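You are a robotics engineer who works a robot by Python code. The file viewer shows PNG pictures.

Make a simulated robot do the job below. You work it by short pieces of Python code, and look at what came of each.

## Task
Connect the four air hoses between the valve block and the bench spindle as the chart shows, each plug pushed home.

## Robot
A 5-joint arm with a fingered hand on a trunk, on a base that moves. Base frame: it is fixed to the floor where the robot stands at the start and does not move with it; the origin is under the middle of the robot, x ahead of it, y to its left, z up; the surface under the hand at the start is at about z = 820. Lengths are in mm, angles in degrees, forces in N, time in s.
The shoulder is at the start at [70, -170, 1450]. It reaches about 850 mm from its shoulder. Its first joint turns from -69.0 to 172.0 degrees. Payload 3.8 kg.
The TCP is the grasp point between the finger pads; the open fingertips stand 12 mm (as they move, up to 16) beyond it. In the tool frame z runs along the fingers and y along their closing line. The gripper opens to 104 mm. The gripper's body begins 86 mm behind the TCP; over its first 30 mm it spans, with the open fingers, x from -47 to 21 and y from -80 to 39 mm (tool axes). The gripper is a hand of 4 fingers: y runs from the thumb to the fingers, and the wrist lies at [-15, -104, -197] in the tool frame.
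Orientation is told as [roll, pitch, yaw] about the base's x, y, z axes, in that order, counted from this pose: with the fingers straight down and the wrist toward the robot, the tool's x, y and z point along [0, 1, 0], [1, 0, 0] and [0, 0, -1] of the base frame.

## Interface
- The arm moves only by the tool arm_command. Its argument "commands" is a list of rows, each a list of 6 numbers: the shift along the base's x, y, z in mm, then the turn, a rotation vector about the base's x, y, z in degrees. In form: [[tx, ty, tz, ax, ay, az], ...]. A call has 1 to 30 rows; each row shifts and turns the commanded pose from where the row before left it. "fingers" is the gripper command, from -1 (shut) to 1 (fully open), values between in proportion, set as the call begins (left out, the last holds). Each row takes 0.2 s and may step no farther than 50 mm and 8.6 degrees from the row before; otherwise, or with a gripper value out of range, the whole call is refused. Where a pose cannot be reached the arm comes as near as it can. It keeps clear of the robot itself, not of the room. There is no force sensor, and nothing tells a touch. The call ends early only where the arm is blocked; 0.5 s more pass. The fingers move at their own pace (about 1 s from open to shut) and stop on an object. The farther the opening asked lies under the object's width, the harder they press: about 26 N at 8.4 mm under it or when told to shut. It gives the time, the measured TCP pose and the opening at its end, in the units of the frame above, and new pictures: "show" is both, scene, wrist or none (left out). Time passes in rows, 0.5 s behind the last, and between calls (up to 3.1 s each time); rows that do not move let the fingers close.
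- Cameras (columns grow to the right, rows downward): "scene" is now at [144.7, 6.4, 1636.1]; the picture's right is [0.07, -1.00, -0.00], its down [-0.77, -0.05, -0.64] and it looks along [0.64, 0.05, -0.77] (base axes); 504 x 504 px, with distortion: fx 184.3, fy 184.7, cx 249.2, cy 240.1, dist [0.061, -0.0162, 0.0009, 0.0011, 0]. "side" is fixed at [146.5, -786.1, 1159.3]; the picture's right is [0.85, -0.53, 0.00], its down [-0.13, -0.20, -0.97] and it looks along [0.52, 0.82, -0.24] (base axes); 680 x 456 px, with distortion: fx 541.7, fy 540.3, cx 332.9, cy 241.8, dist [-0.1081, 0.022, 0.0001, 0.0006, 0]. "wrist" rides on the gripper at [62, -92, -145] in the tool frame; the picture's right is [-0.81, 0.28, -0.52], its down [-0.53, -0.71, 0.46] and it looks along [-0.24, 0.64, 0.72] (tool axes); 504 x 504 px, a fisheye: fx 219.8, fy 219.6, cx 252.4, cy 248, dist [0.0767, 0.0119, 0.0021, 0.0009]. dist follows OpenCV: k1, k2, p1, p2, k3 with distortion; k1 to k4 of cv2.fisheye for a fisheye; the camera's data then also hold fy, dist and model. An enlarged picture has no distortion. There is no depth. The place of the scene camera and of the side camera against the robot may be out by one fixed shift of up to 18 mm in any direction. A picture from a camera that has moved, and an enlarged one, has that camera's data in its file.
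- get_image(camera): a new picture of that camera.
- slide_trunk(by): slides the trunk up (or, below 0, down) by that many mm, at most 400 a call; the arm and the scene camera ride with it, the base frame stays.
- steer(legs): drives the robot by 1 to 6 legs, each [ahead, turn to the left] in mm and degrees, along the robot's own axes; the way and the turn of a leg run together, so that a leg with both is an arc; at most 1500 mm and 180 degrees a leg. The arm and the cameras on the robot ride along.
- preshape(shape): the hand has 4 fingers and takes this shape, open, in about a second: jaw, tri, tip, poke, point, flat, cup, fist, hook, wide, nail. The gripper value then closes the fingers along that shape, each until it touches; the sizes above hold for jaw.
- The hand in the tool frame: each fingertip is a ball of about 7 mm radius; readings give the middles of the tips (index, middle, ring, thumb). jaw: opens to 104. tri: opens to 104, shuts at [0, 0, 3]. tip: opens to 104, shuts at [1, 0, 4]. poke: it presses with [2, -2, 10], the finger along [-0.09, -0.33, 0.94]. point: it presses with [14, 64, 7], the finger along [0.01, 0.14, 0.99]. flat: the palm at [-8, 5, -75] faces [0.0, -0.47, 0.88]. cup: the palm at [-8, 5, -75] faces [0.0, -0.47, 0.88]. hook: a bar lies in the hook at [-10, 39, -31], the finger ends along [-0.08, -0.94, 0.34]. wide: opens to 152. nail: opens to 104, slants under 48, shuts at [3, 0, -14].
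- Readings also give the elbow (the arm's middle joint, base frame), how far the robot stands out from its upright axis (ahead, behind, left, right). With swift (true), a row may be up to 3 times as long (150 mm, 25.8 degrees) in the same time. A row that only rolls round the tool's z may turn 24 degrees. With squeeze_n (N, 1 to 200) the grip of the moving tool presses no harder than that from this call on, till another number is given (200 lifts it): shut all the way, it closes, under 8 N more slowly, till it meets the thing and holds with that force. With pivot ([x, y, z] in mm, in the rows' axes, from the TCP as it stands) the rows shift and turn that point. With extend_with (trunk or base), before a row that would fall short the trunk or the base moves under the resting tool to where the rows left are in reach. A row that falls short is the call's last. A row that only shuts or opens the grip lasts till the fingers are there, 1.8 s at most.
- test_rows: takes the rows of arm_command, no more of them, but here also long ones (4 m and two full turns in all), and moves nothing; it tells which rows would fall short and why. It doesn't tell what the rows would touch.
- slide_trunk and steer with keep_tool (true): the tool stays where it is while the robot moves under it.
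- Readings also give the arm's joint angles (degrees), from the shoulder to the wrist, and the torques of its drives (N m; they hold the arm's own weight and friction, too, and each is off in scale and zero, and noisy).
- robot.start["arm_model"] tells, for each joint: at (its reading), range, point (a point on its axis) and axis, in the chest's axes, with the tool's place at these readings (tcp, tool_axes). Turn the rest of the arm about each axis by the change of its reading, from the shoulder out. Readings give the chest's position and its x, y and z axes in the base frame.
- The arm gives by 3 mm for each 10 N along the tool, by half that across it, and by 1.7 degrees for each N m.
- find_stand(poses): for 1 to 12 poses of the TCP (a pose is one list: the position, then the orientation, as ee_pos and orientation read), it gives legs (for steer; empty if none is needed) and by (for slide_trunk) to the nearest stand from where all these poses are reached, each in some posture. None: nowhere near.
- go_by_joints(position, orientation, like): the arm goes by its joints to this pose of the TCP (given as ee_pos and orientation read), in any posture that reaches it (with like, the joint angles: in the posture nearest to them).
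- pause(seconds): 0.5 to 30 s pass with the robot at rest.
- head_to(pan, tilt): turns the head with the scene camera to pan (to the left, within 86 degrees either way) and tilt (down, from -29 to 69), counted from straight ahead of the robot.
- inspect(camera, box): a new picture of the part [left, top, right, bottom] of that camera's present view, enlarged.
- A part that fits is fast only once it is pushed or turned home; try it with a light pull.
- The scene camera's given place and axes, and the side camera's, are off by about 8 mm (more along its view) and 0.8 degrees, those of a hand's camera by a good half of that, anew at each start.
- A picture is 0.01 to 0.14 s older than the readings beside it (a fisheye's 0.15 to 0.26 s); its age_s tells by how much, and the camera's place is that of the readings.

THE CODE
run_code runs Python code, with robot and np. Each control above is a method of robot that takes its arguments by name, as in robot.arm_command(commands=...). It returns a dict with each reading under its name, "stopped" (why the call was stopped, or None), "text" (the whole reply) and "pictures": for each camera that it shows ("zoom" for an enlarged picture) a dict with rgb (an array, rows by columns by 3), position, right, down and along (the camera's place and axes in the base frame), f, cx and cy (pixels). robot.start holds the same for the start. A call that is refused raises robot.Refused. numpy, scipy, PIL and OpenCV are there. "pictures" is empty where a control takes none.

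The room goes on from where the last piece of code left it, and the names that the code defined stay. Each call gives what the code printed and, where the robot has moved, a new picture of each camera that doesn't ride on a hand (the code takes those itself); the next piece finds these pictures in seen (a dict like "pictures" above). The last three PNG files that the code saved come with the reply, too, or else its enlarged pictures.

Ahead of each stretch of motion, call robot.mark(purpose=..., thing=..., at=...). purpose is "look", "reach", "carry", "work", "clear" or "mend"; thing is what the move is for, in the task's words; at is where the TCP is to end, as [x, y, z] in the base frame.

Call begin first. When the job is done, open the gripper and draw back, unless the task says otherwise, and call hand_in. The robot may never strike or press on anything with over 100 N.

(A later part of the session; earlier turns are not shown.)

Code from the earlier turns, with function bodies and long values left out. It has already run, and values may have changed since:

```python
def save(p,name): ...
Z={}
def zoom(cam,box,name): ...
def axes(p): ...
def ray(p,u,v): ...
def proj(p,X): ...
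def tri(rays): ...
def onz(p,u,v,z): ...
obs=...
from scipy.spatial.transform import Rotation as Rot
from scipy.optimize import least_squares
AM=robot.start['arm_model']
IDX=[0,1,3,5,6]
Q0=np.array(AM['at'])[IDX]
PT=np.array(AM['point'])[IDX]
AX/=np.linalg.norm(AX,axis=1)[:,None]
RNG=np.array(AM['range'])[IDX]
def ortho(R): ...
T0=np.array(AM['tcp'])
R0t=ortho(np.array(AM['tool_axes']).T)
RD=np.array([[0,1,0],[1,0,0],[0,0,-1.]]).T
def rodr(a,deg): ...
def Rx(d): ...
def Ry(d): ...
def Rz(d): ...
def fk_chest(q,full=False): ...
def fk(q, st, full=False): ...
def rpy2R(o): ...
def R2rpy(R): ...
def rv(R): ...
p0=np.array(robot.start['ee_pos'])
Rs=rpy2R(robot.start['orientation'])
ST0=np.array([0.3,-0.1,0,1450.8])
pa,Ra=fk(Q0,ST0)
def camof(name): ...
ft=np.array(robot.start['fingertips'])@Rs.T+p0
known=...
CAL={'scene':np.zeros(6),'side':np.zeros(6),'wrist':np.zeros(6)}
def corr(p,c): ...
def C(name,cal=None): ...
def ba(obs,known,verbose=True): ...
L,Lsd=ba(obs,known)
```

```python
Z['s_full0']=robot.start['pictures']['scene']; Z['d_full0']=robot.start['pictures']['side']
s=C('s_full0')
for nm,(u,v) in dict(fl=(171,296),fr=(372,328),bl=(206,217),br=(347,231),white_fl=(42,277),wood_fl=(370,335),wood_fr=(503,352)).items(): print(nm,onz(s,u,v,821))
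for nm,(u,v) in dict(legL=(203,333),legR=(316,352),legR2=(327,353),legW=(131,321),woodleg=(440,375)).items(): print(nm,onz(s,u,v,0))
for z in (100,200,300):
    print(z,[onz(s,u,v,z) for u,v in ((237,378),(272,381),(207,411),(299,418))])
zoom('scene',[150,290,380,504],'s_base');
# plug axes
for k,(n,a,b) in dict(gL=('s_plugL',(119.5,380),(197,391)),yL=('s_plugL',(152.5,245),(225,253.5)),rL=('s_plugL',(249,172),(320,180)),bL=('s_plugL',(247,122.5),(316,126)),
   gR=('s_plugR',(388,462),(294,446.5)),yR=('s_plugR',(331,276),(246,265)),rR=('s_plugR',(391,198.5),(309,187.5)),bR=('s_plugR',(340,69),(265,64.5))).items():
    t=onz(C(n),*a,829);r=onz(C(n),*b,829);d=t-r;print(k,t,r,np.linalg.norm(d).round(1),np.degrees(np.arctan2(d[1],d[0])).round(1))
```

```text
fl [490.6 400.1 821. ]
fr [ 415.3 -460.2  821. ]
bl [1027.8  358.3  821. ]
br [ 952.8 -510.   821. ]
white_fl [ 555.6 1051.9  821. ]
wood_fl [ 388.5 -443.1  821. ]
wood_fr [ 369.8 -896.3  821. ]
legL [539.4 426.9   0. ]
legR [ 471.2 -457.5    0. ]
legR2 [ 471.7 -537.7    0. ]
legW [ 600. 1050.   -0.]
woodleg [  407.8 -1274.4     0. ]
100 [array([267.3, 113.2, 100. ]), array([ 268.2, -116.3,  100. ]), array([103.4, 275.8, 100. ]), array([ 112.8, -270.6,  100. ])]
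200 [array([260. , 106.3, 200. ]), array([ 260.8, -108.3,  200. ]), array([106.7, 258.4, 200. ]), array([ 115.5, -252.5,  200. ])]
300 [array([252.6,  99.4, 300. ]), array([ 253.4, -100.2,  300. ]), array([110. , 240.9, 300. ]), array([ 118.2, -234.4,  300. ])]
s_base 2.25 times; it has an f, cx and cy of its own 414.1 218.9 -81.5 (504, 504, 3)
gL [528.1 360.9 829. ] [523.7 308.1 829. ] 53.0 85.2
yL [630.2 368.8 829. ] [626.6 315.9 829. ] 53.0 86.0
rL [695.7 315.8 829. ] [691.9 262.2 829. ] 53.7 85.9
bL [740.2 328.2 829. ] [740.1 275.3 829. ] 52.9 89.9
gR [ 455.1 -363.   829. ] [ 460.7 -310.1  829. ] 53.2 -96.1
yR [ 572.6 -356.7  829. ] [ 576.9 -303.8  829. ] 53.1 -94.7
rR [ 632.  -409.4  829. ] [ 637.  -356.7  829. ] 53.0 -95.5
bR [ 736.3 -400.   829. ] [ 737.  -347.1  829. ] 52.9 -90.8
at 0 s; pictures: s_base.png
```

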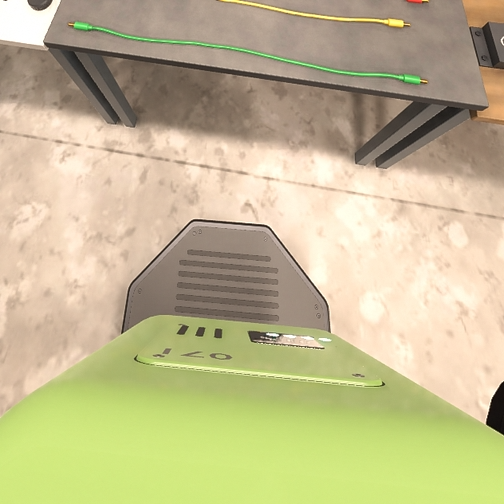

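```python
def fkJ(q):
    R=np.eye(3);t=np.zeros(3);pts=[];axs=[]
    for i in range(5):
        pts.append(R@PT[i]+t);axs.append(R@AX[i])
        Ri=rodr(AX[i],q[i]-Q0[i]); t=t+R@(PT[i]-Ri@PT[i]); R=R@Ri
    return R@T0+t,R@R0t,np.array(pts),np.array(axs)
def ik5(st,X,dirw,pt_tool,dir_tool,q0,it=40,lim=True):
    """tool point pt_tool to X, tool direction dir_tool to dirw"""
    B=Rz(st[2]);o=np.array([st[0],st[1],st[3]]);Xc=B.T@(X-o);dc=B.T@dirw;q=np.array(q0,float)
    for k in range(it):
        p,R,pts,axs=fkJ(q);P=p+R@pt_tool;d=R@dir_tool
        e=np.r_[Xc-P,300*(dc-d)]
        n=np.linalg.norm(e)
        if n<1e-3: break
        J=np.r_[np.cross(axs,P-pts).T,300*np.cross(axs,d).T]*np.pi/180
        dq=np.linalg.solve(J.T@J+(1e-4+1e-3*min(n,100))*np.eye(5),J.T@e); m=np.abs(dq).max()
        if m>20: dq*=20/m
        q=q+dq
        if lim: q=np.clip(q,RNG[:,0],RNG[:,1])
    return q,n
def uv(deg): return np.array([np.cos(np.radians(deg)),np.sin(np.radians(deg)),0])
PL={'gL':([528.1,360.9,829],85.2),'yL':([630.2,368.8,829],86.0),'rL':([695.7,315.8,829],85.9),'bL':([740.2,328.2,829],89.9),
    'gR':([455.1,-363,829],-96.1),'yR':([572.6,-356.7,829],-94.7),'rR':([632,-409.4,829],-95.5),'bR':([736.3,-400,829],-90.8)}
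PORT={'bL':'A','rL':'B','gL':'C','yL':'D','bR':'BLOW','rR':'LOCK','gR':'COOL','yR':'FREE'}
NIN=uv(-4.7);UP=np.array([0,0,1.])
GP=np.array([1,0,3.5])
SEEDS=[[0,10,70,0,0],[20,40,60,-30,30],[-20,70,80,0,70],[-50,125,86,4,129],[40,10,40,-40,0],[30,-10,50,30,-30],[60,60,40,-40,90]]
def pick_sol(st,k,seeds=SEEDS):
    tip,yaw=PL[k];a=uv(yaw);X=np.array(tip)-33*a;s=1 if k[1]=='L' else -1
    ydir=uv(yaw-90*s);out=[]
    for q0 in seeds:
        q,n=ik5(st,X,ydir,GP,np.array([0,1.,0]),q0,it=25)
        if n<0.05:
            p,R=fk(q,st);at=R.T@a;beta=np.degrees(np.arctan2(at[2],s*at[0]))
            if not any(np.abs(q-o[0]).max()<1 for o in out): out.append((q,beta))
    return out
def gam(R,s):
    y=R[:,1]; return np.degrees(np.arctan2(-y[2],-s*(y@np.cross(UP,NIN))))
def ins_sol(st,k,beta,back=18,seeds=SEEDS):
    s=1 if k[1]=='L' else -1;X=L[PORT[k]]-back*NIN;at=np.array([s*np.cos(np.radians(beta)),0,np.sin(np.radians(beta))]);out=[]
    for q0 in seeds:
        q,n=ik5(st,X,NIN,GP,at,q0,it=25)
        if n<0.05:
            p,R=fk(q,st)
            if not any(np.abs(q-o[0]).max()<1 for o in out): out.append((q,gam(R,s)))
    return out
import time;t=time.time()
for st in ([200,200,0,1300],[200,100,30,1300],[200,0,30,1300],[200,300,0,1300],[200,200,20,1300]):
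    print(st)
    for k in ('bL','rL','gL','yL'):
        for q,b in pick_sol(st,k): print('  ',k,q,round(b),[(o[0],round(o[1])) for o in ins_sol(st,k,b)])
print(time.time()-t)
import os;print(os.cpu_count())
```

```text
[200, 200, 0, 1300]
[200, 100, 30, 1300]
   bL [  5.8  -3.5  95.9 -55.4  39.3] 30 [(array([  7.3,   8.3, 107. , -91.1, 146.2]), 48)]
   rL [ -4.4  -5.7 104.3 -50.   43.7] 37 [(array([  0.7,  13.8, 112.1, -87.3, 152.9]), 48)]
   yL [-11.8 -18.1 104.8 -39.1  36.8] 44 [(array([-10.5,  27.1, 117.3, -82.9, 164.5]), 42)]
[200, 0, 30, 1300]
   bL [ 12.  -11.6  81.3 -41.4  41.3] 41 [(array([  4.5,  -3.1, 100.6, -63.1, 160.1]), 74)]
   rL [  1.7 -14.9  90.1 -35.8  43.3] 47 [(array([ -1.3,   1.3, 105.7, -59.6, 168. ]), 77)]
[200, 300, 0, 1300]
   bL [  9.4 -15.1  93.5 -65.6   3.2] 17 [(array([ 23.5,  -0.5,  89.2, -99.3, 105.3]), 40)]
   rL [  0.4 -15.6 104.1 -66.3   5.1] 19 [(array([ 22.1,   4.4,  91.3, -98.8, 104.6]), 35)]
[200, 200, 20, 1300]
   bL [  5.2  -4.8  99.7 -63.2  26. ] 21 [(array([  13.5,    8.8,  102.7, -101.5,  126.8]), 37)]
   rL [ -4.4  -6.  108.9 -60.9  30. ] 26 [(array([  9. ,  14.2, 106.7, -99.9, 129.3]), 33)]
   yL [-14.2 -18.2 112.6 -52.2  23.3] 33 [(array([ -0.4,  26.5, 110.9, -94.1, 136.2]), 25)]
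2.284344434738159
2
at 0 s; pictures: none, as the robot has not moved
```

```python
def fkJ_b(Q):
    n=len(Q);R=np.tile(np.eye(3),(n,1,1));t=np.zeros((n,3));pts=[];axs=[]
    for i in range(5):
        pts.append(R@PT[i]+t);axs.append(R@AX[i])
        Ri=Rot.from_rotvec(np.outer(np.radians(Q[:,i]-Q0[i]),AX[i])).as_matrix()
        t=t+np.einsum('nij,nj->ni',R,PT[i]-Ri@PT[i]);R=R@Ri
    return R@T0+t,R@R0t,np.stack(pts,1),np.stack(axs,1)
def ik5_b(ST,X,dirw,pt_tool,dir_tool,Q,it=25):
    n=len(ST);B=Rot.from_euler('z',ST[:,2:3],degrees=True).as_matrix();o=ST[:,[0,1,3]]
    Xc=np.einsum('nji,nj->ni',B,X-o);dc=np.einsum('nji,j->ni',B,dirw);Q=np.array(np.broadcast_to(Q,(n,5)),float)
    dt=np.broadcast_to(dir_tool,(n,3))
    for k in range(it):
        p,R,pts,axs=fkJ_b(Q);P=p+R@pt_tool;d=np.einsum('nij,nj->ni',R,dt)
        e=np.c_[Xc-P,300*(dc-d)];nn=np.linalg.norm(e,axis=1)
        Jt=np.concatenate([np.cross(axs,P[:,None]-pts),300*np.cross(axs,d[:,None])],2)*np.pi/180
        H=Jt@Jt.transpose(0,2,1)+(1e-4+1e-3*np.minimum(nn,100))[:,None,None]*np.eye(5)
        dq=np.linalg.solve(H,(Jt@e[:,:,None]))[:,:,0];m=np.abs(dq).max(1);dq*=np.minimum(1,20/np.maximum(m,1e-9))[:,None]
        Q=np.clip(Q+dq,RNG[:,0],RNG[:,1])
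    return Q,nn,B@R
def scan(ST,k,seedp,seedi):
    tip,yaw=PL[k];a=uv(yaw);X=np.array(tip)-33*a;s=1 if k[1]=='L' else -1
    Q,n,R=ik5_b(ST,X,uv(yaw-90*s),GP,np.array([0,1.,0]),seedp,18)
    at=np.einsum('nji,j->ni',R,a);beta=np.degrees(np.arctan2(at[:,2],s*at[:,0]));beta[n>0.2]=np.nan
    b=np.radians(np.nan_to_num(beta,nan=30))
    Q2,n2,R2=ik5_b(ST,L[PORT[k]]-18*NIN,NIN,GP,np.c_[s*np.cos(b),0*b,np.sin(b)],seedi,18)
    y=R2[:,:,1];g=np.degrees(np.arctan2(-y[:,2],-s*(y@np.cross(UP,NIN))));g[n2>0.2]=np.nan
    return Q,beta,Q2,g
import itertools
STL=np.array(list(itertools.product([120,160,200,240],range(50,451,50),range(-10,51,10),range(1150,1481,40))),float)
t=time.time();RL={k:scan(STL,k,[0,0,90,-60,20],[10,10,100,-90,120]) for k in ('bL','rL','gL','yL')};print(time.time()-t,len(STL))
def marg(Q): return np.minimum(Q-RNG[:,0],RNG[:,1]-Q).min(1)
okL={k:(v[1]>8)&(v[1]<38)&(v[3]>-5)&(v[3]<52)&(marg(v[0])>4)&(marg(v[2])>4) for k,v in RL.items()}
print({k:v.sum() for k,v in okL.items()})
allok=np.all(list(okL.values()),0);print(allok.sum())
for i in np.where(allok)[0][:60]: print(STL[i],[(k,round(v[1][i]),round(v[3][i]),round(v[0][i][1])) for k,v in RL.items()])
```

```text
2.158534049987793 2268
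{'bL': np.int64(533), 'rL': np.int64(562), 'gL': np.int64(341), 'yL': np.int64(473)}
113
[ 120.  150.   20. 1430.] [('bL', 22, 42, -4), ('rL', 26, 40, -5), ('gL', 35, 41, -18), ('yL', 33, 35, -12)]
[ 120.  200.   20. 1350.] [('bL', 18, 35, -1), ('rL', 22, 32, -2), ('gL', 32, 32, -17), ('yL', 30, 25, -10)]
[ 120.  200.   20. 1390.] [('bL', 18, 35, -1), ('rL', 22, 33, -2), ('gL', 31, 33, -15), ('yL', 29, 27, -9)]
[ 120.  200.   20. 1430.] [('bL', 18, 36, -1), ('rL', 22, 33, -2), ('gL', 31, 34, -14), ('yL', 29, 28, -8)]
[ 120.  200.   20. 1470.] [('bL', 17, 36, -1), ('rL', 21, 34, -1), ('gL', 30, 35, -12), ('yL', 28, 29, -7)]
[ 120.  200.   30. 1310.] [('bL', 13, 24, 9), ('rL', 18, 20, 9), ('gL', 36, 24, -7), ('yL', 30, 14, 1)]
[ 120.  200.   30. 1350.] [('bL', 14, 25, 8), ('rL', 19, 22, 9), ('gL', 35, 26, -6), ('yL', 30, 16, 1)]
[ 120.  200.   30. 1390.] [('bL', 15, 26, 8), ('rL', 20, 23, 8), ('gL', 35, 28, -6), ('yL', 30, 19, 0)]
[ 120.  200.   30. 1430.] [('bL', 15, 27, 7), ('rL', 21, 25, 7), ('gL', 35, 30, -5), ('yL', 30, 21, 0)]
[ 120.  200.   30. 1470.] [('bL', 16, 29, 7), ('rL', 21, 27, 7), ('gL', 35, 32, -4), ('yL', 30, 24, 0)]
[ 120.  250.   10. 1390.] [('bL', 16, 37, -6), ('rL', 19, 34, -7), ('gL', 25, 32, -19), ('yL', 25, 27, -14)]
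[ 120.  250.   10. 1430.] [('bL', 15, 37, -6), ('rL', 18, 34, -6), ('gL', 24, 32, -17), ('yL', 24, 28, -12)]
[ 120.  250.   20. 1270.] [('bL', 12, 27, 3), ('rL', 16, 24, 3), ('gL', 29, 22, -14), ('yL', 26, 15, -6)]
[ 120.  250.   20. 1310.] [('bL', 12, 28, 3), ('rL', 16, 24, 3), ('gL', 28, 23, -12), ('yL', 25, 17, -5)]
[ 120.  250.   20. 1350.] [('bL', 13, 28, 3), ('rL', 16, 25, 3), ('gL', 28, 24, -11), ('yL', 25, 18, -5)]
[ 120.  250.   20. 1390.] [('bL', 13, 29, 3), ('rL', 16, 26, 3), ('gL', 27, 25, -10), ('yL', 24, 20, -5)]
[ 120.  250.   20. 1430.] [('bL', 13, 30, 2), ('rL', 17, 27, 2), ('gL', 27, 27, -9), ('yL', 24, 21, -4)]
[ 120.  250.   20. 1470.] [('bL', 13, 31, 2), ('rL', 17, 28, 2), ('gL', 26, 28, -8), ('yL', 24, 23, -4)]
[ 120.  250.   30. 1350.] [('bL', 8, 18, 13), ('rL', 13, 15, 13), ('gL', 31, 17, 1), ('yL', 24, 8, 6)]
[ 120.  250.   30. 1390.] [('bL', 9, 20, 12), ('rL', 14, 17, 12), ('gL', 31, 20, 1), ('yL', 25, 11, 5)]
[ 120.  250.   30. 1430.] [('bL', 10, 21, 11), ('rL', 15, 19, 12), ('gL', 31, 22, 0), ('yL', 25, 14, 5)]
[ 120.  250.   30. 1470.] [('bL', 11, 23, 10), ('rL', 16, 21, 11), ('gL', 31, 25, 0), ('yL', 25, 17, 4)]
[ 120.  300.   10. 1230.] [('bL', 12, 31, -3), ('rL', 14, 27, -3), ('gL', 25, 24, -19), ('yL', 23, 19, -12)]
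[ 120.  300.   10. 1270.] [('bL', 11, 31, -3), ('rL', 14, 28, -3), ('gL', 24, 25, -18), ('yL', 22, 20, -11)]
[ 120.  300.   10. 1310.] [('bL', 11, 32, -3), ('rL', 14, 28, -3), ('gL', 23, 25, -16), ('yL', 21, 20, -11)]
[ 120.  300.   10. 1350.] [('bL', 11, 32, -3), ('rL', 14, 28, -2), ('gL', 22, 26, -15), ('yL', 21, 21, -10)]
[ 120.  300.   10. 1390.] [('bL', 11, 32, -3), ('rL', 14, 29, -2), ('gL', 21, 26, -13), ('yL', 20, 22, -9)]
[ 120.  300.   10. 1430.] [('bL', 11, 33, -2), ('rL', 13, 30, -2), ('gL', 20, 27, -12), ('yL', 19, 24, -8)]
[ 120.  300.   20. 1430.] [('bL', 8, 25, 6), ('rL', 12, 22, 7), ('gL', 22, 21, -3), ('yL', 19, 16, 0)]
[ 120.  300.   20. 1470.] [('bL', 9, 27, 6), ('rL', 12, 24, 6), ('gL', 22, 23, -3), ('yL', 19, 18, 0)]
[ 120.  350.    0. 1350.] [('bL', 10, 35, -8), ('rL', 12, 32, -7), ('gL', 17, 29, -18), ('yL', 17, 25, -14)]
[ 120.  350.    0. 1390.] [('bL', 9, 35, -7), ('rL', 11, 32, -7), ('gL', 16, 29, -16), ('yL', 16, 26, -13)]
[ 160.  150.   20. 1470.] [('bL', 23, 44, -5), ('rL', 27, 42, -6), ('gL', 34, 42, -18), ('yL', 34, 37, -13)]
[ 160.  200.   20. 1390.] [('bL', 19, 36, -3), ('rL', 23, 33, -3), ('gL', 31, 33, -19), ('yL', 30, 27, -11)]
[ 160.  200.   20. 1430.] [('bL', 19, 37, -2), ('rL', 23, 34, -3), ('gL', 31, 34, -16), ('yL', 30, 28, -10)]
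[ 160.  200.   20. 1470.] [('bL', 19, 37, -2), ('rL', 23, 35, -3), ('gL', 30, 35, -14), ('yL', 29, 30, -9)]
[ 160.  200.   30. 1310.] [('bL', 16, 24, 8), ('rL', 21, 21, 8), ('gL', 36, 24, -13), ('yL', 33, 15, -2)]
[ 160.  200.   30. 1350.] [('bL', 16, 26, 7), ('rL', 22, 23, 7), ('gL', 36, 27, -11), ('yL', 32, 18, -2)]
[ 160.  200.   30. 1390.] [('bL', 17, 27, 7), ('rL', 23, 25, 7), ('gL', 36, 29, -9), ('yL', 32, 21, -2)]
[ 160.  200.   30. 1430.] [('bL', 17, 28, 6), ('rL', 23, 27, 6), ('gL', 36, 32, -8), ('yL', 32, 23, -2)]
[ 160.  200.   30. 1470.] [('bL', 18, 30, 6), ('rL', 24, 29, 6), ('gL', 36, 34, -7), ('yL', 32, 26, -1)]
[ 160.  250.   10. 1470.] [('bL', 16, 38, -6), ('rL', 18, 35, -7), ('gL', 23, 32, -17), ('yL', 24, 28, -13)]
[ 160.  250.   20. 1310.] [('bL', 14, 28, 2), ('rL', 18, 24, 2), ('gL', 28, 23, -17), ('yL', 27, 16, -8)]
[ 160.  250.   20. 1350.] [('bL', 14, 29, 2), ('rL', 18, 25, 2), ('gL', 28, 24, -15), ('yL', 26, 18, -7)]
[ 160.  250.   20. 1390.] [('bL', 14, 29, 2), ('rL', 18, 26, 2), ('gL', 27, 25, -13), ('yL', 26, 19, -7)]
[ 160.  250.   20. 1430.] [('bL', 14, 30, 1), ('rL', 18, 27, 1), ('gL', 27, 27, -11), ('yL', 25, 21, -6)]
[ 160.  250.   20. 1470.] [('bL', 14, 31, 1), ('rL', 18, 28, 1), ('gL', 27, 28, -10), ('yL', 25, 23, -5)]
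[ 160.  250.   30. 1350.] [('bL', 10, 18, 12), ('rL', 16, 15, 13), ('gL', 33, 18, -3), ('yL', 27, 9, 4)]
[ 160.  250.   30. 1390.] [('bL', 12, 20, 11), ('rL', 17, 17, 12), ('gL', 33, 21, -3), ('yL', 27, 12, 3)]
[ 160.  250.   30. 1430.] [('bL', 12, 21, 10), ('rL', 18, 19, 11), ('gL', 33, 24, -2), ('yL', 28, 15, 3)]
[ 160.  250.   30. 1470.] [('bL', 13, 23, 9), ('rL', 19, 21, 10), ('gL', 33, 26, -2), ('yL', 28, 18, 3)]
[ 160.  300.    0. 1470.] [('bL', 13, 39, -10), ('rL', 15, 36, -10), ('gL', 17, 33, -19), ('yL', 19, 30, -16)]
[ 160.  300.   10. 1350.] [('bL', 12, 32, -4), ('rL', 15, 28, -3), ('gL', 21, 24, -18), ('yL', 21, 20, -12)]
[ 160.  300.   10. 1390.] [('bL', 12, 32, -3), ('rL', 14, 28, -3), ('gL', 21, 25, -16), ('yL', 21, 21, -11)]
[ 160.  300.   10. 1430.] [('bL', 11, 32, -3), ('rL', 14, 29, -3), ('gL', 20, 26, -14), ('yL', 20, 22, -10)]
[ 160.  300.   10. 1470.] [('bL', 11, 33, -3), ('rL', 14, 30, -3), ('gL', 20, 27, -12), ('yL', 19, 23, -9)]
[ 160.  300.   20. 1310.] [('bL', 8, 22, 7), ('rL', 11, 17, 7), ('gL', 24, 15, -8), ('yL', 21, 9, -1)]
[ 160.  300.   20. 1350.] [('bL', 9, 22, 6), ('rL', 12, 19, 7), ('gL', 24, 17, -7), ('yL', 21, 11, -1)]
[ 160.  300.   20. 1390.] [('bL', 9, 23, 6), ('rL', 13, 20, 6), ('gL', 23, 18, -6), ('yL', 21, 13, -1)]
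[ 160.  300.   20. 1430.] [('bL', 9, 24, 5), ('rL', 13, 21, 6), ('gL', 23, 20, -5), ('yL', 21, 15, -1)]
at 0 s; pictures: none, as the robot has not moved
```

```python
STR=np.array(list(itertools.product([40,80,120,160,200],range(-450,101,50),range(-60,31,10),range(1150,1481,55))),float)
RR={k:scan(STR,k,[0,0,90,-60,-20],[10,10,100,-70,-90]) for k in ('bR','rR','gR','yR')}
okR={k:(v[1]>24)&(v[1]<52)&(v[3]>-15)&(v[3]<55)&(marg(v[0])>4)&(marg(v[2])>4) for k,v in RR.items()}
print({k:v.sum() for k,v in okR.items()})
allok=np.all(list(okR.values()),0);print(allok.sum())
for i in np.where(allok)[0]: 
    if STR[i,3]>1350: print(STR[i],[(k,round(v[1][i]),round(v[3][i]),round(v[0][i][1]),round(v[2][i][1])) for k,v in RR.items()])
```

```text
{'bR': np.int64(164), 'rR': np.int64(298), 'gR': np.int64(65), 'yR': np.int64(123)}
29
at 0 s; pictures: none, as the robot has not moved
```

```python
for i in np.where(allok)[0]: print(STR[i],[(k,round(v[1][i]),round(v[3][i]),round(v[0][i][1]),round(v[2][i][1])) for k,v in RR.items()])
print()
for i in range(len(STR)):
    if STR[i,0]==160 and STR[i,3]==1315 and STR[i,1]%100==0 and STR[i,2]%20==0: print(STR[i],[(k,np.round(v[1][i]).item(),np.round(v[3][i]).item(),round(v[0][i][1]),round(v[2][i][1])) for k,v in RR.items()])
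```

```text
[  40.    0.   10. 1150.] [('bR', 28, 47, 29, 13), ('rR', 33, 39, 36, 4), ('gR', 34, 53, 47, 17), ('yR', 30, 43, 35, 8)]
[  40.    0.   10. 1205.] [('bR', 27, 46, 28, 12), ('rR', 30, 38, 35, 4), ('gR', 29, 51, 46, 16), ('yR', 27, 42, 34, 8)]
[  40.   50.    0. 1150.] [('bR', 25, 43, 20, 6), ('rR', 29, 37, 27, -2), ('gR', 33, 50, 37, 10), ('yR', 27, 40, 26, 2)]
[  40.   50.    0. 1205.] [('bR', 24, 43, 20, 6), ('rR', 27, 36, 26, -2), ('gR', 29, 48, 36, 10), ('yR', 25, 40, 25, 2)]
[  40.   50.   10. 1260.] [('bR', 29, 51, 30, 16), ('rR', 32, 43, 37, 8), ('gR', 29, 55, 52, 19), ('yR', 29, 46, 37, 12)]
[  40.  100.    0. 1205.] [('bR', 28, 47, 23, 10), ('rR', 32, 41, 29, 2), ('gR', 35, 55, 43, 14), ('yR', 31, 45, 30, 6)]
[  40.  100.    0. 1260.] [('bR', 26, 46, 22, 9), ('rR', 30, 41, 28, 2), ('gR', 31, 52, 40, 13), ('yR', 28, 44, 28, 5)]
[  80.    0.   10. 1205.] [('bR', 29, 48, 30, 13), ('rR', 32, 38, 38, 4), ('gR', 28, 52, 53, 17), ('yR', 28, 43, 37, 8)]
[  80.   50.    0. 1150.] [('bR', 28, 45, 22, 6), ('rR', 32, 37, 30, -3), ('gR', 35, 52, 43, 11), ('yR', 29, 41, 29, 2)]
[  80.   50.    0. 1205.] [('bR', 27, 44, 21, 6), ('rR', 30, 36, 28, -2), ('gR', 30, 50, 42, 10), ('yR', 27, 40, 28, 2)]
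[  80.   50.    0. 1260.] [('bR', 25, 44, 20, 6), ('rR', 27, 36, 27, -2), ('gR', 25, 48, 39, 10), ('yR', 24, 40, 26, 2)]
[  80.  100.  -10. 1150.] [('bR', 25, 42, 14, 0), ('rR', 29, 35, 20, -8), ('gR', 35, 50, 32, 4), ('yR', 28, 39, 20, -4)]
[  80.  100.  -10. 1205.] [('bR', 25, 41, 13, 0), ('rR', 28, 35, 19, -8), ('gR', 32, 48, 31, 4), ('yR', 26, 38, 19, -4)]
[  80.  100.    0. 1260.] [('bR', 29, 49, 24, 10), ('rR', 32, 41, 31, 2), ('gR', 30, 54, 47, 14), ('yR', 29, 45, 31, 6)]
[  80.  100.    0. 1315.] [('bR', 27, 48, 22, 9), ('rR', 29, 41, 28, 2), ('gR', 26, 51, 41, 13), ('yR', 26, 44, 29, 5)]
[ 120.   50.    0. 1205.] [('bR', 29, 46, 24, 7), ('rR', 32, 36, 32, -3), ('gR', 29, 51, 51, 11), ('yR', 28, 41, 31, 2)]
[ 120.  100.  -10. 1150.] [('bR', 28, 43, 16, 1), ('rR', 32, 35, 23, -9), ('gR', 37, 52, 39, 5), ('yR', 30, 39, 23, -4)]
[ 120.  100.  -10. 1205.] [('bR', 27, 43, 15, 0), ('rR', 30, 35, 22, -8), ('gR', 33, 50, 37, 5), ('yR', 28, 39, 22, -4)]
[ 120.  100.  -10. 1260.] [('bR', 26, 42, 14, 0), ('rR', 28, 35, 21, -8), ('gR', 29, 48, 34, 5), ('yR', 26, 38, 21, -4)]
[ 120.  100.  -10. 1315.] [('bR', 25, 42, 14, 0), ('rR', 26, 35, 19, -7), ('gR', 26, 46, 30, 4), ('yR', 24, 38, 19, -3)]
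[ 120.  100.    0. 1260.] [('bR', 31, 51, 26, 11), ('rR', 33, 42, 34, 2), ('gR', 28, 54, 57, 15), ('yR', 30, 46, 35, 6)]
[ 160.  100.  -10. 1205.] [('bR', 29, 44, 17, 1), ('rR', 32, 35, 25, -8), ('gR', 33, 51, 46, 6), ('yR', 30, 40, 26, -4)]
[ 160.  100.  -10. 1260.] [('bR', 28, 44, 16, 1), ('rR', 30, 35, 24, -8), ('gR', 28, 49, 42, 6), ('yR', 28, 39, 24, -3)]
[ 160.  100.  -10. 1315.] [('bR', 27, 43, 15, 1), ('rR', 28, 35, 22, -7), ('gR', 25, 47, 36, 5), ('yR', 25, 38, 22, -3)]
[ 200.  100.  -20. 1205.] [('bR', 25, 37, 7, -8), ('rR', 29, 28, 15, -18), ('gR', 32, 45, 31, -4), ('yR', 27, 32, 14, -13)]
[ 200.  100.  -20. 1260.] [('bR', 25, 37, 7, -8), ('rR', 28, 28, 14, -17), ('gR', 29, 43, 29, -4), ('yR', 26, 32, 13, -12)]
[ 200.  100.  -20. 1315.] [('bR', 24, 37, 7, -7), ('rR', 26, 29, 13, -16), ('gR', 27, 43, 25, -3), ('yR', 24, 33, 12, -12)]
[ 200.  100.  -10. 1205.] [('bR', 32, 46, 20, 2), ('rR', 35, 36, 29, -9), ('gR', 29, 51, 66, 7), ('yR', 32, 41, 30, -3)]
[ 200.  100.  -10. 1260.] [('bR', 30, 45, 19, 2), ('rR', 32, 35, 27, -8), ('gR', 25, 49, 55, 7), ('yR', 29, 40, 28, -3)]

[ 160. -400.  -60. 1315.] [('bR', nan, nan, -23, -23), ('rR', nan, nan, -23, -23), ('gR', nan, nan, -23, -23), ('yR', nan, nan, -23, -23)]
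[ 160. -400.  -40. 1315.] [('bR', nan, nan, -23, -23), ('rR', nan, nan, -23, -23), ('gR', nan, nan, -23, -23), ('yR', nan, nan, -23, -23)]
[ 160. -400.  -20. 1315.] [('bR', nan, nan, -23, -23), ('rR', nan, nan, -23, -23), ('gR', nan, nan, -23, -23), ('yR', nan, nan, -23, -23)]
[ 160. -400.    0. 1315.] [('bR', -20.0, nan, -17, -23), ('rR', -23.0, nan, -21, -23), ('gR', nan, nan, -23, -23), ('yR', nan, nan, -23, -23)]
[ 160. -400.   20. 1315.] [('bR', -13.0, nan, 3, -11), ('rR', -20.0, nan, 1, -17), ('gR', nan, 16.0, -23, -11), ('yR', -28.0, nan, -11, -14)]
[ 160. -300.  -60. 1315.] [('bR', nan, nan, -23, -23), ('rR', nan, nan, -23, -23), ('gR', nan, nan, -23, -23), ('yR', nan, nan, -23, -23)]
[ 160. -300.  -40. 1315.] [('bR', nan, nan, -23, -23), ('rR', nan, nan, -23, -23), ('gR', nan, nan, -23, -23), ('yR', nan, nan, -23, -23)]
[ 160. -300.  -20. 1315.] [('bR', nan, nan, -23, -23), ('rR', nan, nan, -23, -23), ('gR', nan, nan, -23, -23), ('yR', nan, nan, -23, -23)]
[ 160. -300.    0. 1315.] [('bR', -10.0, nan, -8, -22), ('rR', -13.0, nan, -9, -23), ('gR', nan, 16.0, -23, -21), ('yR', -18.0, nan, -18, -23)]
[ 160. -300.   20. 1315.] [('bR', -1.0, 33.0, 13, -5), ('rR', -8.0, nan, 14, -11), ('gR', -22.0, nan, -1, -1), ('yR', -17.0, nan, 5, -8)]
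[ 160. -200.  -60. 1315.] [('bR', nan, nan, -23, -23), ('rR', nan, nan, -23, -23), ('gR', nan, nan, -23, -23), ('yR', nan, nan, -23, -23)]
[ 160. -200.  -40. 1315.] [('bR', nan, nan, -23, -23), ('rR', nan, nan, -23, -23), ('gR', nan, nan, -23, -23), ('yR', nan, nan, -23, -23)]
[ 160. -200.  -20. 1315.] [('bR', -7.0, nan, -17, -23), ('rR', -8.0, nan, -17, -23), ('gR', nan, nan, -23, -23), ('yR', nan, nan, -23, -23)]
[ 160. -200.    0. 1315.] [('bR', 1.0, 26.0, 1, -14), ('rR', -1.0, nan, 3, -21), ('gR', -6.0, 32.0, -4, -10), ('yR', -7.0, nan, -4, -18)]
[ 160. -200.   20. 1315.] [('bR', 10.0, 36.0, 23, 3), ('rR', 5.0, 30.0, 28, -5), ('gR', -49.0, nan, 37, 9), ('yR', -5.0, 38.0, 22, -1)]
[ 160. -100.  -60. 1315.] [('bR', nan, nan, -23, -23), ('rR', nan, nan, -23, -23), ('gR', nan, nan, -23, -23), ('yR', nan, nan, -23, -23)]
[ 160. -100.  -40. 1315.] [('bR', nan, nan, -23, -23), ('rR', nan, nan, -23, -23), ('gR', nan, nan, -23, -23), ('yR', nan, nan, -23, -23)]
[ 160. -100.  -20. 1315.] [('bR', 3.0, nan, -9, -23), ('rR', 3.0, nan, -7, -23), ('gR', 5.0, 26.0, -9, -19), ('yR', -0.0, nan, -12, -23)]
[ 160. -100.    0. 1315.] [('bR', 12.0, 31.0, 10, -7), ('rR', 11.0, 24.0, 15, -15), ('gR', 3.0, 35.0, 18, -2), ('yR', 5.0, 28.0, 11, -10)]
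[ 160. -100.   20. 1315.] [('bR', 21.0, 45.0, 34, 12), ('rR', 17.0, 35.0, 41, 3), ('gR', nan, 50.0, 38, 17), ('yR', 6.0, 42.0, 40, 7)]
[ 160.    0.  -60. 1315.] [('bR', nan, nan, -23, -23), ('rR', nan, nan, -23, -23), ('gR', nan, nan, -23, -23), ('yR', nan, nan, -23, -23)]
[ 160.    0.  -40. 1315.] [('bR', nan, nan, -19, -23), ('rR', 6.0, nan, -16, -23), ('gR', 12.0, nan, -16, -23), ('yR', 3.0, nan, -19, -23)]
[ 160.    0.  -20. 1315.] [('bR', 13.0, 28.0, -2, -15), ('rR', 14.0, 21.0, 2, -23), ('gR', 16.0, 31.0, 7, -12), ('yR', 11.0, 25.0, 0, -19)]
[ 160.    0.    0. 1315.] [('bR', 22.0, 40.0, 19, 2), ('rR', 22.0, 30.0, 26, -7), ('gR', 12.0, 43.0, 40, 6), ('yR', 17.0, 35.0, 24, -2)]
[ 160.    0.   20. 1315.] [('bR', 31.0, 56.0, 43, 22), ('rR', 27.0, 44.0, 54, 12), ('gR', nan, 61.0, 55, 27), ('yR', nan, 50.0, 62, 17)]
[ 160.  100.  -60. 1315.] [('bR', nan, nan, -23, -23), ('rR', nan, nan, -23, -23), ('gR', nan, nan, -23, -23), ('yR', nan, nan, -23, -23)]
[ 160.  100.  -40. 1315.] [('bR', nan, nan, -13, -23), ('rR', 16.0, nan, -9, -23), ('gR', 24.0, nan, -5, -21), ('yR', 15.0, nan, -11, -23)]
[ 160.  100.  -20. 1315.] [('bR', 22.0, 36.0, 5, -8), ('rR', 24.0, 29.0, 10, -16), ('gR', 26.0, 42.0, 20, -4), ('yR', 22.0, 32.0, 9, -12)]
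[ 160.  100.    0. 1315.] [('bR', 31.0, 51.0, 26, 11), ('rR', 31.0, 41.0, 35, 2), ('gR', nan, 56.0, 71, 15), ('yR', 27.0, 45.0, 36, 6)]
[ 160.  100.   20. 1315.] [('bR', 38.0, 68.0, 50, 33), ('rR', 33.0, 56.0, 64, 23), ('gR', nan, 71.0, 89, 36), ('yR', nan, 61.0, 65, 27)]
at 0 s; pictures: none, as the robot has not moved
```

```python
robot.mark(purpose='reach',thing='blue hose, valve-end plug',at=[740,295,830])
r=robot.preshape(shape='tip'); print(r['text']); last=r
zoom('side',[440,0,620,125],'d_hand1');
zoom('scene',[380,190,504,300],'s_hand1');
zoom('wrist',[180,170,420,410],'w_hand1');
```

```text
time_s: 0.9
ee_pos: [558.3, -454.5, 1152.7]
orientation: [0.0, 0.0, 0.1]
width: 103.4
shape: tip
fingertips: [[-0.5, 58.3, 2.8], [-9.0, -3.5, -42.9], [-25.2, -7.3, -49.5], [-0.2, -58.2, 2.6]]
joint angles: [-53.0, 129.4, 0.0, 86.2, 0.0, 3.8, 129.4]
joint torques: [13.35, 8.62, -0.76, -5.06, 0.06, -0.14, 0.18]
elbow: [260.7, -434.5, 1556.9]
trunk travel left (down, up): [-903.0, 37.0]
robot x, y, heading: [1.3, 0.2, -0.1]
stands out: [625.0, 272.0, 309.0, 525.0]
chest position: [0.2, -0.1, 1450.8]
chest axes: [[1.0, 0.0, 0.0], [0.0, 1.0, 0.0003], [0.0, -0.0003, 1.0]]
head pan, tilt: [4.1, 50.3]
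d_hand1 3.32 times; it has an f, cx and cy of its own 1796.9 -340.7 847.5 (455, 680, 3)
s_hand1 4.44 times; it has an f, cx and cy of its own 818.8 -562.9 231.6 (504, 504, 3)
w_hand1 1.57 times; it has an f, cx and cy of its own 344.9 136.5 149.0 (504, 504, 3)
at 1 s; pictures: scene, side, d_hand1.png, s_hand1.png, w_hand1.png
```

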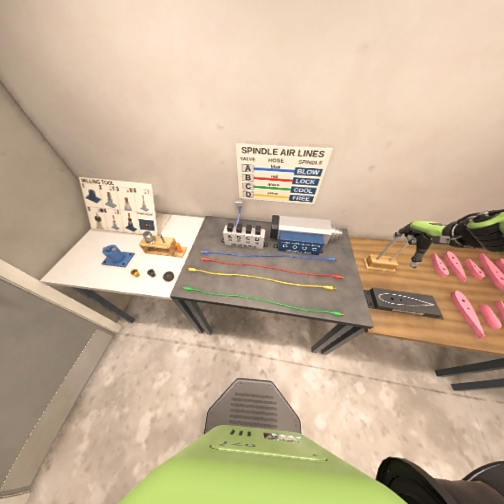

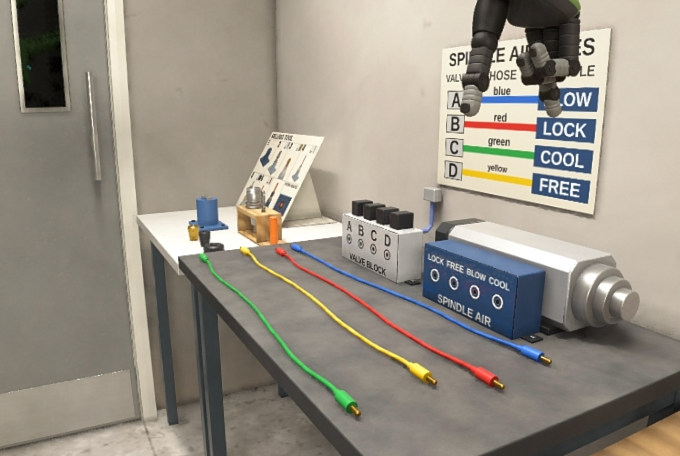

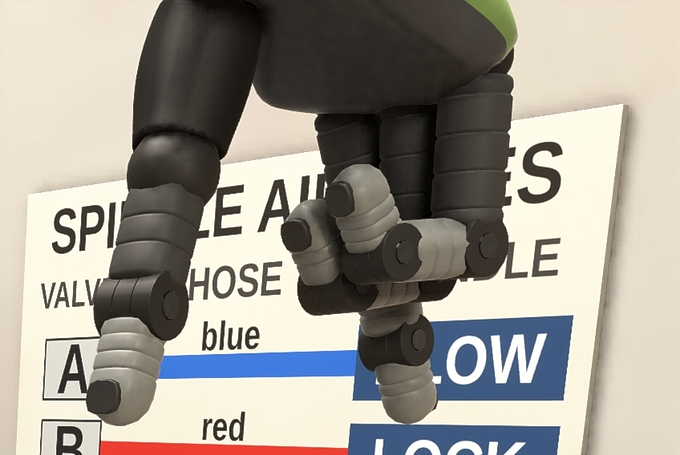

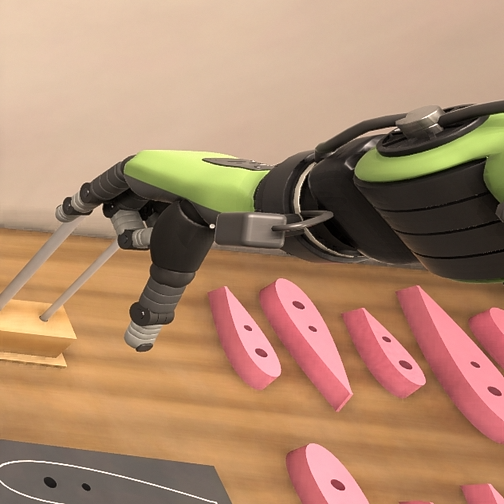

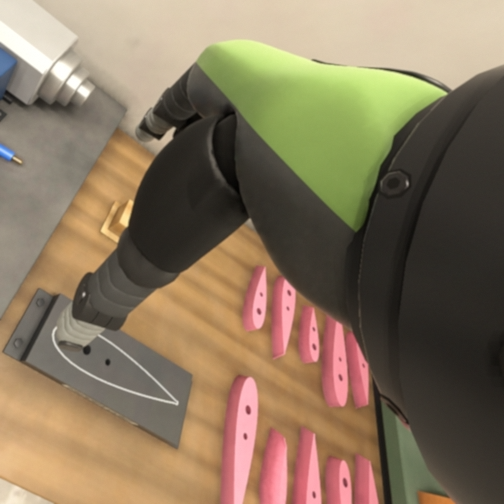

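```python
def jq(r): return np.array(r['joint angles'])[IDX]
def rows_from(poses,p,R):
    rows=[]
    for p2,R2 in poses:
        rows.append([*map(float,p2-p),*map(float,rv(R2@R.T))]);p,R=p2,R2
    return rows
def test_q(qs,n=28):
    qa=jq(last);pp=[fk(qa+(qs-qa)*i/n,ST0) for i in range(n+1)]
    return robot.test_rows(commands=rows_from(pp[1:],*pp[0]))['text'].split('\n')[0][:260]
for st in ([120,200,30,1450],[120,250,25,1450],[130,270,22,1450]):
    print(st)
    for k in ('bL','rL','gL','yL'):
        for q,b in pick_sol(st,k,[[0,0,90,-60,20]]):
            o=ins_sol(st,k,b,seeds=[[10,10,100,-90,120]])[0]
            print('  ',k,q,round(b),test_q(q),'|',o[0],round(o[1]),test_q(o[0]))
```

```text
[120, 200, 30, 1450]
   bL [ 18.    7.1  52.5 -31.4  35.6] 16 every row is in reach | [ 24.6  16.1  54.  -73.1 127.1] 28 every row is in reach
   rL [  6.9   7.   66.5 -32.2  43. ] 21 every row is in reach | [ 17.7  19.9  61.3 -71.4 131. ] 26 every row is in reach
   gL [-16.2  -4.6  84.4 -19.1  43.6] 35 every row is in reach | [  6.2  24.3  69.6 -59.1 145.8] 31 every row is in reach
   yL [ -0.5   0.4  72.5 -25.8  44.4] 30 every row is in reach | [  6.5  27.8  67.8 -64.1 139.3] 23 every row is in reach
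[120, 250, 25, 1450]
   bL [ 18.1   6.4  53.4 -33.4  29.2] 12 every row is in reach | [ 28.8  15.8  47.8 -72.9 118.8] 26 every row is in reach
   rL [  7.2   6.6  67.6 -35.4  36.1] 16 every row is in reach | [ 22.9  19.5  54.5 -71.9 121.2] 24 every row is in reach
   gL [-17.4  -3.9  88.5 -25.7  36.8] 28 every row is in reach | [ 12.5  23.7  63.7 -63.1 132.2] 25 every row is in reach
   yL [ -1.1   0.3  75.5 -31.1  37.4] 24 every row is in reach | [ 13.1  27.1  60.5 -65.3 127.1] 19 every row is in reach
[130, 270, 22, 1450]
   bL [ 16.9   5.1  55.7 -34.6  26. ] 11 every row is in reach | [ 28.5  14.8  49.  -73.5 115.9] 27 every row is in reach
   rL [  6.3   5.4  69.3 -36.4  32.5] 15 every row is in reach | [ 23.2  18.6  54.8 -72.5 117.8] 24 every row is in reach
   gL [-18.7  -4.9  90.3 -27.7  32.1] 26 would fall short: row 28 (row 28: the arm would meet the robot's body; short by 35.0 mm and 2.0 degrees; another posture of the arm reaches the last pose; with extend_with the robot looks for a place from which the rows are in reach) | [ 14.   22.8  63.1 -64.7 126.9] 24 every row is in reach
   yL [ -2.3  -1.   77.4 -32.6  33.2] 23 every row is in reach | [ 14.5  26.2  59.8 -65.9 122.6] 18 every row is in reach
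at 1 s; pictures: scene, side
```

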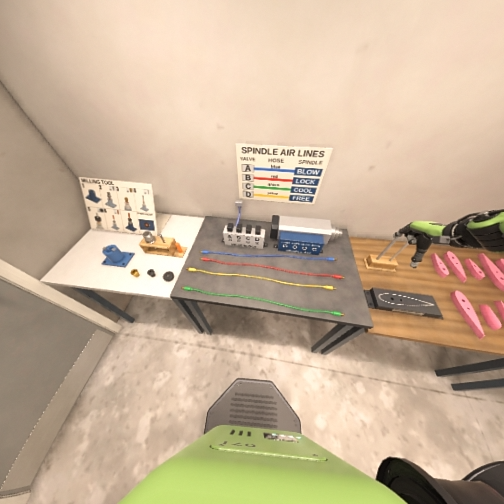

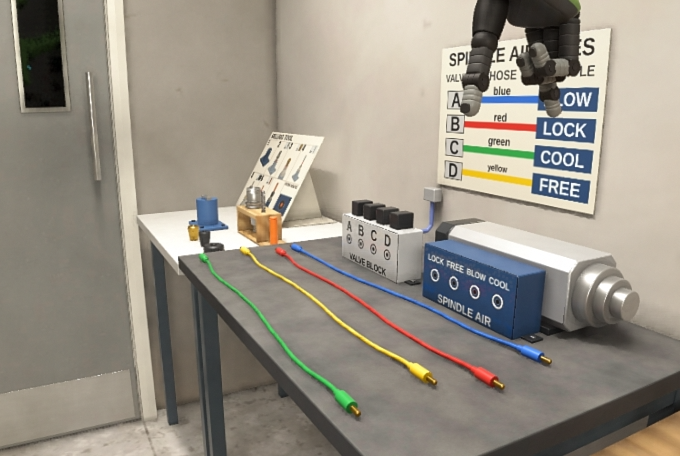

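```python
for xy in ([110,230],[110,260],[150,260],[180,260]):
    S=np.array([[*xy,th,h] for th in (26,30) for h in (1450,)],float)
    R_={k:scan(S,k,[0,0,90,-60,20],[10,10,100,-90,120]) for k in ('bL','rL','gL','yL')}
    for i in range(len(S)): print('L',S[i],[(k,np.round(v[1][i]).item(),np.round(v[3][i]).item(),round(v[0][i][0]),round(v[0][i][1])) for k,v in R_.items()])
    S=np.array([[*xy,th,h] for th in (-10,-20,-30) for h in (1200,1300,1380)],float)
    R_={k:scan(S,k,[10,20,70,-40,-40],[10,10,70,-50,-90]) for k in ('gR','bR','yR','rR')}
    for i in range(len(S)): print('  R',S[i],[(k,np.round(v[1][i]).item(),np.round(v[3][i]).item(),round(v[0][i][2]),round(v[2][i][1])) for k,v in R_.items()])
```

```text
L [ 110.  230.   26. 1450.] [('bL', 13.0, 28.0, 21, 6), ('rL', 18.0, 25.0, 10, 6), ('gL', 30.0, 27.0, -15, -4), ('yL', 26.0, 21.0, 1, 0)]
L [ 110.  230.   30. 1450.] [('bL', 12.0, 24.0, 18, 9), ('rL', 17.0, 22.0, 7, 10), ('gL', 32.0, 26.0, -17, -1), ('yL', 27.0, 18.0, -1, 3)]
  R [ 110.  230.  -10. 1200.] [('gR', 45.0, 70.0, 114, 16), ('bR', 37.0, 59.0, 38, 11), ('yR', 41.0, 57.0, 96, 7), ('rR', 41.0, 52.0, 73, 3)]
  R [ 110.  230.  -10. 1300.] [('gR', 38.0, 62.0, 98, 14), ('bR', nan, 53.0, 2, 10), ('yR', 36.0, 53.0, 80, 6), ('rR', 37.0, 49.0, 53, 3)]
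  R [ 110.  230.  -10. 1380.] [('gR', 33.0, nan, 82, 12), ('bR', nan, nan, 30, 9), ('yR', 33.0, 50.0, 61, 6), ('rR', nan, 46.0, 10, 2)]
  R [ 110.  230.  -20. 1200.] [('gR', 43.0, 61.0, 110, 4), ('bR', nan, 48.0, 8, 0), ('yR', 36.0, 48.0, 89, -3), ('rR', 35.0, 43.0, 64, -7)]
  R [ 110.  230.  -20. 1300.] [('gR', 38.0, nan, 95, 4), ('bR', nan, nan, 2, 0), ('yR', 33.0, 46.0, 73, -3), ('rR', 33.0, 42.0, 41, -7)]
  R [ 110.  230.  -20. 1380.] [('gR', 34.0, nan, 78, 3), ('bR', nan, nan, 30, 0), ('yR', 31.0, nan, 53, -3), ('rR', nan, nan, 30, -6)]
  R [ 110.  230.  -30. 1200.] [('gR', 39.0, 54.0, 104, -6), ('bR', nan, nan, 10, -10), ('yR', 30.0, 42.0, 80, -13), ('rR', 30.0, 38.0, 49, -17)]
  R [ 110.  230.  -30. 1300.] [('gR', 36.0, nan, 89, -5), ('bR', nan, nan, 2, -9), ('yR', 29.0, nan, 64, -12), ('rR', nan, nan, 8, -15)]
  R [ 110.  230.  -30. 1380.] [('gR', 34.0, nan, 72, -5), ('bR', nan, nan, 2, -8), ('yR', 28.0, nan, 39, -11), ('rR', nan, nan, 2, -14)]
L [ 110.  260.   26. 1450.] [('bL', 10.0, 25.0, 19, 8), ('rL', 15.0, 22.0, 8, 8), ('gL', 28.0, 23.0, -17, -1), ('yL', 23.0, 17.0, -1, 2)]
L [ 110.  260.   30. 1450.] [('bL', 9.0, 21.0, 16, 12), ('rL', 14.0, 19.0, 5, 12), ('gL', 30.0, 22.0, -19, 2), ('yL', 24.0, 14.0, -3, 6)]
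  R [ 110.  260.  -10. 1200.] [('gR', 47.0, 75.0, 110, 18), ('bR', 38.0, 62.0, 22, 13), ('yR', 44.0, 62.0, 92, 10), ('rR', 44.0, 56.0, 67, 6)]
  R [ 110.  260.  -10. 1300.] [('gR', 40.0, 66.0, 94, 16), ('bR', nan, 55.0, 31, 12), ('yR', 39.0, 57.0, 75, 9), ('rR', 39.0, 53.0, 45, 5)]
  R [ 110.  260.  -10. 1380.] [('gR', 36.0, nan, 76, 14), ('bR', nan, nan, 30, 11), ('yR', 35.0, nan, 54, 8), ('rR', nan, nan, 30, 4)]
  R [ 110.  260.  -20. 1200.] [('gR', 46.0, 67.0, 106, 7), ('bR', nan, 50.0, 5, 2), ('yR', 39.0, 52.0, 85, -1), ('rR', 38.0, 47.0, 57, -5)]
  R [ 110.  260.  -20. 1300.] [('gR', 40.0, nan, 90, 6), ('bR', nan, nan, 2, 2), ('yR', 36.0, 50.0, 68, -1), ('rR', 35.0, 46.0, 26, -5)]
  R [ 110.  260.  -20. 1380.] [('gR', 37.0, nan, 72, 5), ('bR', nan, nan, 30, 2), ('yR', 33.0, nan, 45, -1), ('rR', nan, nan, 30, -4)]
  R [ 110.  260.  -30. 1200.] [('gR', 42.0, 59.0, 100, -4), ('bR', nan, nan, 7, -7), ('yR', 33.0, 45.0, 75, -11), ('rR', 32.0, 41.0, 40, -14)]
  R [ 110.  260.  -30. 1300.] [('gR', 39.0, nan, 84, -4), ('bR', nan, nan, 2, -7), ('yR', 32.0, nan, 58, -10), ('rR', nan, nan, 2, -13)]
  R [ 110.  260.  -30. 1380.] [('gR', 37.0, nan, 66, -3), ('bR', nan, nan, 30, -6), ('yR', 31.0, nan, 27, -9), ('rR', nan, nan, 30, -12)]
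L [ 150.  260.   26. 1450.] [('bL', 12.0, 24.0, 11, 7), ('rL', 17.0, 22.0, 1, 8), ('gL', 29.0, 24.0, -23, -4), ('yL', 25.0, 17.0, -7, 1)]
L [ 150.  260.   30. 1450.] [('bL', 11.0, 21.0, 8, 11), ('rL', 17.0, 19.0, -2, 11), ('gL', 32.0, 23.0, -25, 0), ('yL', 26.0, 15.0, -9, 4)]
  R [ 150.  260.  -10. 1200.] [('gR', 45.0, 76.0, 114, 20), ('bR', 43.0, 68.0, 51, 16), ('yR', 46.0, 65.0, 99, 12), ('rR', 46.0, 60.0, 78, 7)]
  R [ 150.  260.  -10. 1300.] [('gR', 38.0, 67.0, 98, 17), ('bR', nan, 58.0, 19, 13), ('yR', 40.0, 59.0, 83, 10), ('rR', 41.0, 56.0, 59, 6)]
  R [ 150.  260.  -10. 1380.] [('gR', 35.0, 62.0, 81, 15), ('bR', nan, 56.0, 30, 12), ('yR', 36.0, 56.0, 64, 9), ('rR', 38.0, 53.0, 26, 5)]
  R [ 150.  260.  -20. 1200.] [('gR', 47.0, 70.0, 111, 8), ('bR', 37.0, 56.0, 31, 4), ('yR', 42.0, 55.0, 94, 0), ('rR', 41.0, 50.0, 70, -4)]
  R [ 150.  260.  -20. 1300.] [('gR', 41.0, 64.0, 95, 7), ('bR', nan, 52.0, 2, 3), ('yR', 38.0, 52.0, 77, 0), ('rR', 38.0, 48.0, 49, -4)]
  R [ 150.  260.  -20. 1380.] [('gR', 38.0, nan, 78, 6), ('bR', nan, nan, 30, 3), ('yR', 35.0, 51.0, 58, 0), ('rR', nan, 44.0, 30, -4)]
  R [ 150.  260.  -30. 1200.] [('gR', 45.0, 63.0, 107, -2), ('bR', nan, 47.0, 10, -6), ('yR', 36.0, 46.0, 86, -10), ('rR', 35.0, 41.0, 58, -14)]
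  R [ 150.  260.  -30. 1300.] [('gR', 41.0, 59.0, 91, -2), ('bR', nan, nan, 2, -6), ('yR', 35.0, 46.0, 69, -9), ('rR', 34.0, 41.0, 31, -13)]
  R [ 150.  260.  -30. 1380.] [('gR', 39.0, nan, 73, -2), ('bR', nan, nan, 30, -5), ('yR', 33.0, nan, 48, -8), ('rR', nan, nan, 30, -12)]
L [ 180.  260.   26. 1450.] [('bL', 13.0, 25.0, 5, 7), ('rL', 18.0, 22.0, -4, 7), ('gL', 30.0, 24.0, -27, -6), ('yL', 26.0, 17.0, -12, -1)]
L [ 180.  260.   30. 1450.] [('bL', 13.0, 21.0, 3, 10), ('rL', 19.0, 19.0, -7, 11), ('gL', 33.0, 24.0, -28, -2), ('yL', 28.0, 16.0, -14, 3)]
  R [ 180.  260.  -10. 1200.] [('gR', nan, 65.0, 117, 20), ('bR', 45.0, 72.0, 62, 18), ('yR', 47.0, 68.0, 104, 13), ('rR', 48.0, 62.0, 85, 8)]
  R [ 180.  260.  -10. 1300.] [('gR', 36.0, 67.0, 101, 19), ('bR', 41.0, 66.0, 35, 15), ('yR', 40.0, 61.0, 88, 11), ('rR', 42.0, 57.0, 66, 7)]
  R [ 180.  260.  -10. 1380.] [('gR', 33.0, 63.0, 84, 17), ('bR', nan, 58.0, 30, 13), ('yR', 36.0, 57.0, 70, 10), ('rR', 39.0, 54.0, 42, 6)]
  R [ 180.  260.  -20. 1200.] [('gR', 47.0, 73.0, 115, 10), ('bR', 40.0, 60.0, 50, 5), ('yR', 44.0, 58.0, 99, 1), ('rR', 44.0, 52.0, 78, -4)]
  R [ 180.  260.  -20. 1300.] [('gR', 41.0, 65.0, 99, 8), ('bR', nan, 53.0, 22, 4), ('yR', 39.0, 54.0, 83, 1), ('rR', 40.0, 50.0, 59, -3)]
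  R [ 180.  260.  -20. 1380.] [('gR', 38.0, 61.0, 82, 8), ('bR', nan, 52.0, 30, 4), ('yR', 36.0, 52.0, 65, 1), ('rR', 37.0, 49.0, 28, -3)]
  R [ 180.  260.  -30. 1200.] [('gR', 47.0, 66.0, 111, -1), ('bR', 34.0, 50.0, 25, -5), ('yR', 39.0, 48.0, 93, -9), ('rR', 38.0, 43.0, 68, -14)]
  R [ 180.  260.  -30. 1300.] [('gR', 43.0, 62.0, 95, -1), ('bR', nan, 48.0, 2, -5), ('yR', 37.0, 48.0, 77, -9), ('rR', 36.0, 43.0, 47, -12)]
  R [ 180.  260.  -30. 1380.] [('gR', 40.0, nan, 78, -1), ('bR', nan, nan, 30, -5), ('yR', 35.0, 48.0, 57, -8), ('rR', nan, 41.0, 30, -11)]
at 1 s; pictures: none, as the robot has not moved
```

```python
print('poster top',tri([ray(C('s_full0'),152,182),ray(C('d_full0'),325,138)]))
robot.mark(purpose='reach',thing='blue hose, valve-end plug',at=[740,295,830])
a=np.degrees(np.arctan2(225,115))
r=robot.steer(legs=[[0,float(a)],[float(np.hypot(115,225)),0],[0,float(30-a)]]); last=r; print(r['text'])
print({a:b for a,b in r['pictures']['scene'].items() if a!='rgb'})
```

```text
poster top (array([1012.6,  604.6, 1067.8]), [np.float64(6.111764630354717), np.float64(6.111764630354857)])
time_s: 7.2
ee_pos: [825.9, 107.4, 1152.0]
orientation: [-0.1, 0.0, 29.7]
width: 104.0
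shape: tip
fingertips: [[-0.3, 57.5, 2.1], [-9.5, -3.7, -47.6], [-25.0, -7.4, -55.4], [-0.1, -59.2, 2.4]]
joint angles: [-53.0, 129.4, 0.0, 86.2, 0.0, 3.9, 129.4]
joint torques: [12.81, 9.13, -0.82, -5.45, 0.06, -0.17, 0.2]
elbow: [555.9, -22.4, 1556.7]
trunk travel left (down, up): [-903.0, 37.0]
robot x, y, heading: [113.3, 218.9, 29.7]
stands out: [626.0, 272.0, 309.0, 524.0]
chest position: [116.8, 224.9, 1450.2]
chest axes: [[0.8684, 0.4959, -0.0005], [-0.4959, 0.8684, -0.0001], [0.0004, 0.0004, 1.0]]
head pan, tilt: [4.1, 50.3]
{'position': array([ 238.6,  302. , 1636. ]), 'right': array([ 0.6, -0.8,  0. ]), 'down': array([-0.6, -0.4, -0.6]), 'along': array([ 0.5,  0.4, -0.8]), 'f': 184.3, 'cx': 249.2, 'cy': 240.1, 'fy': 184.7, 'dist': array([ 0.1, -0. ,  0. ,  0. ,  0. ]), 'model': 'radial', 'age_s': 0.05}
at 7 s; pictures: scene, side
```

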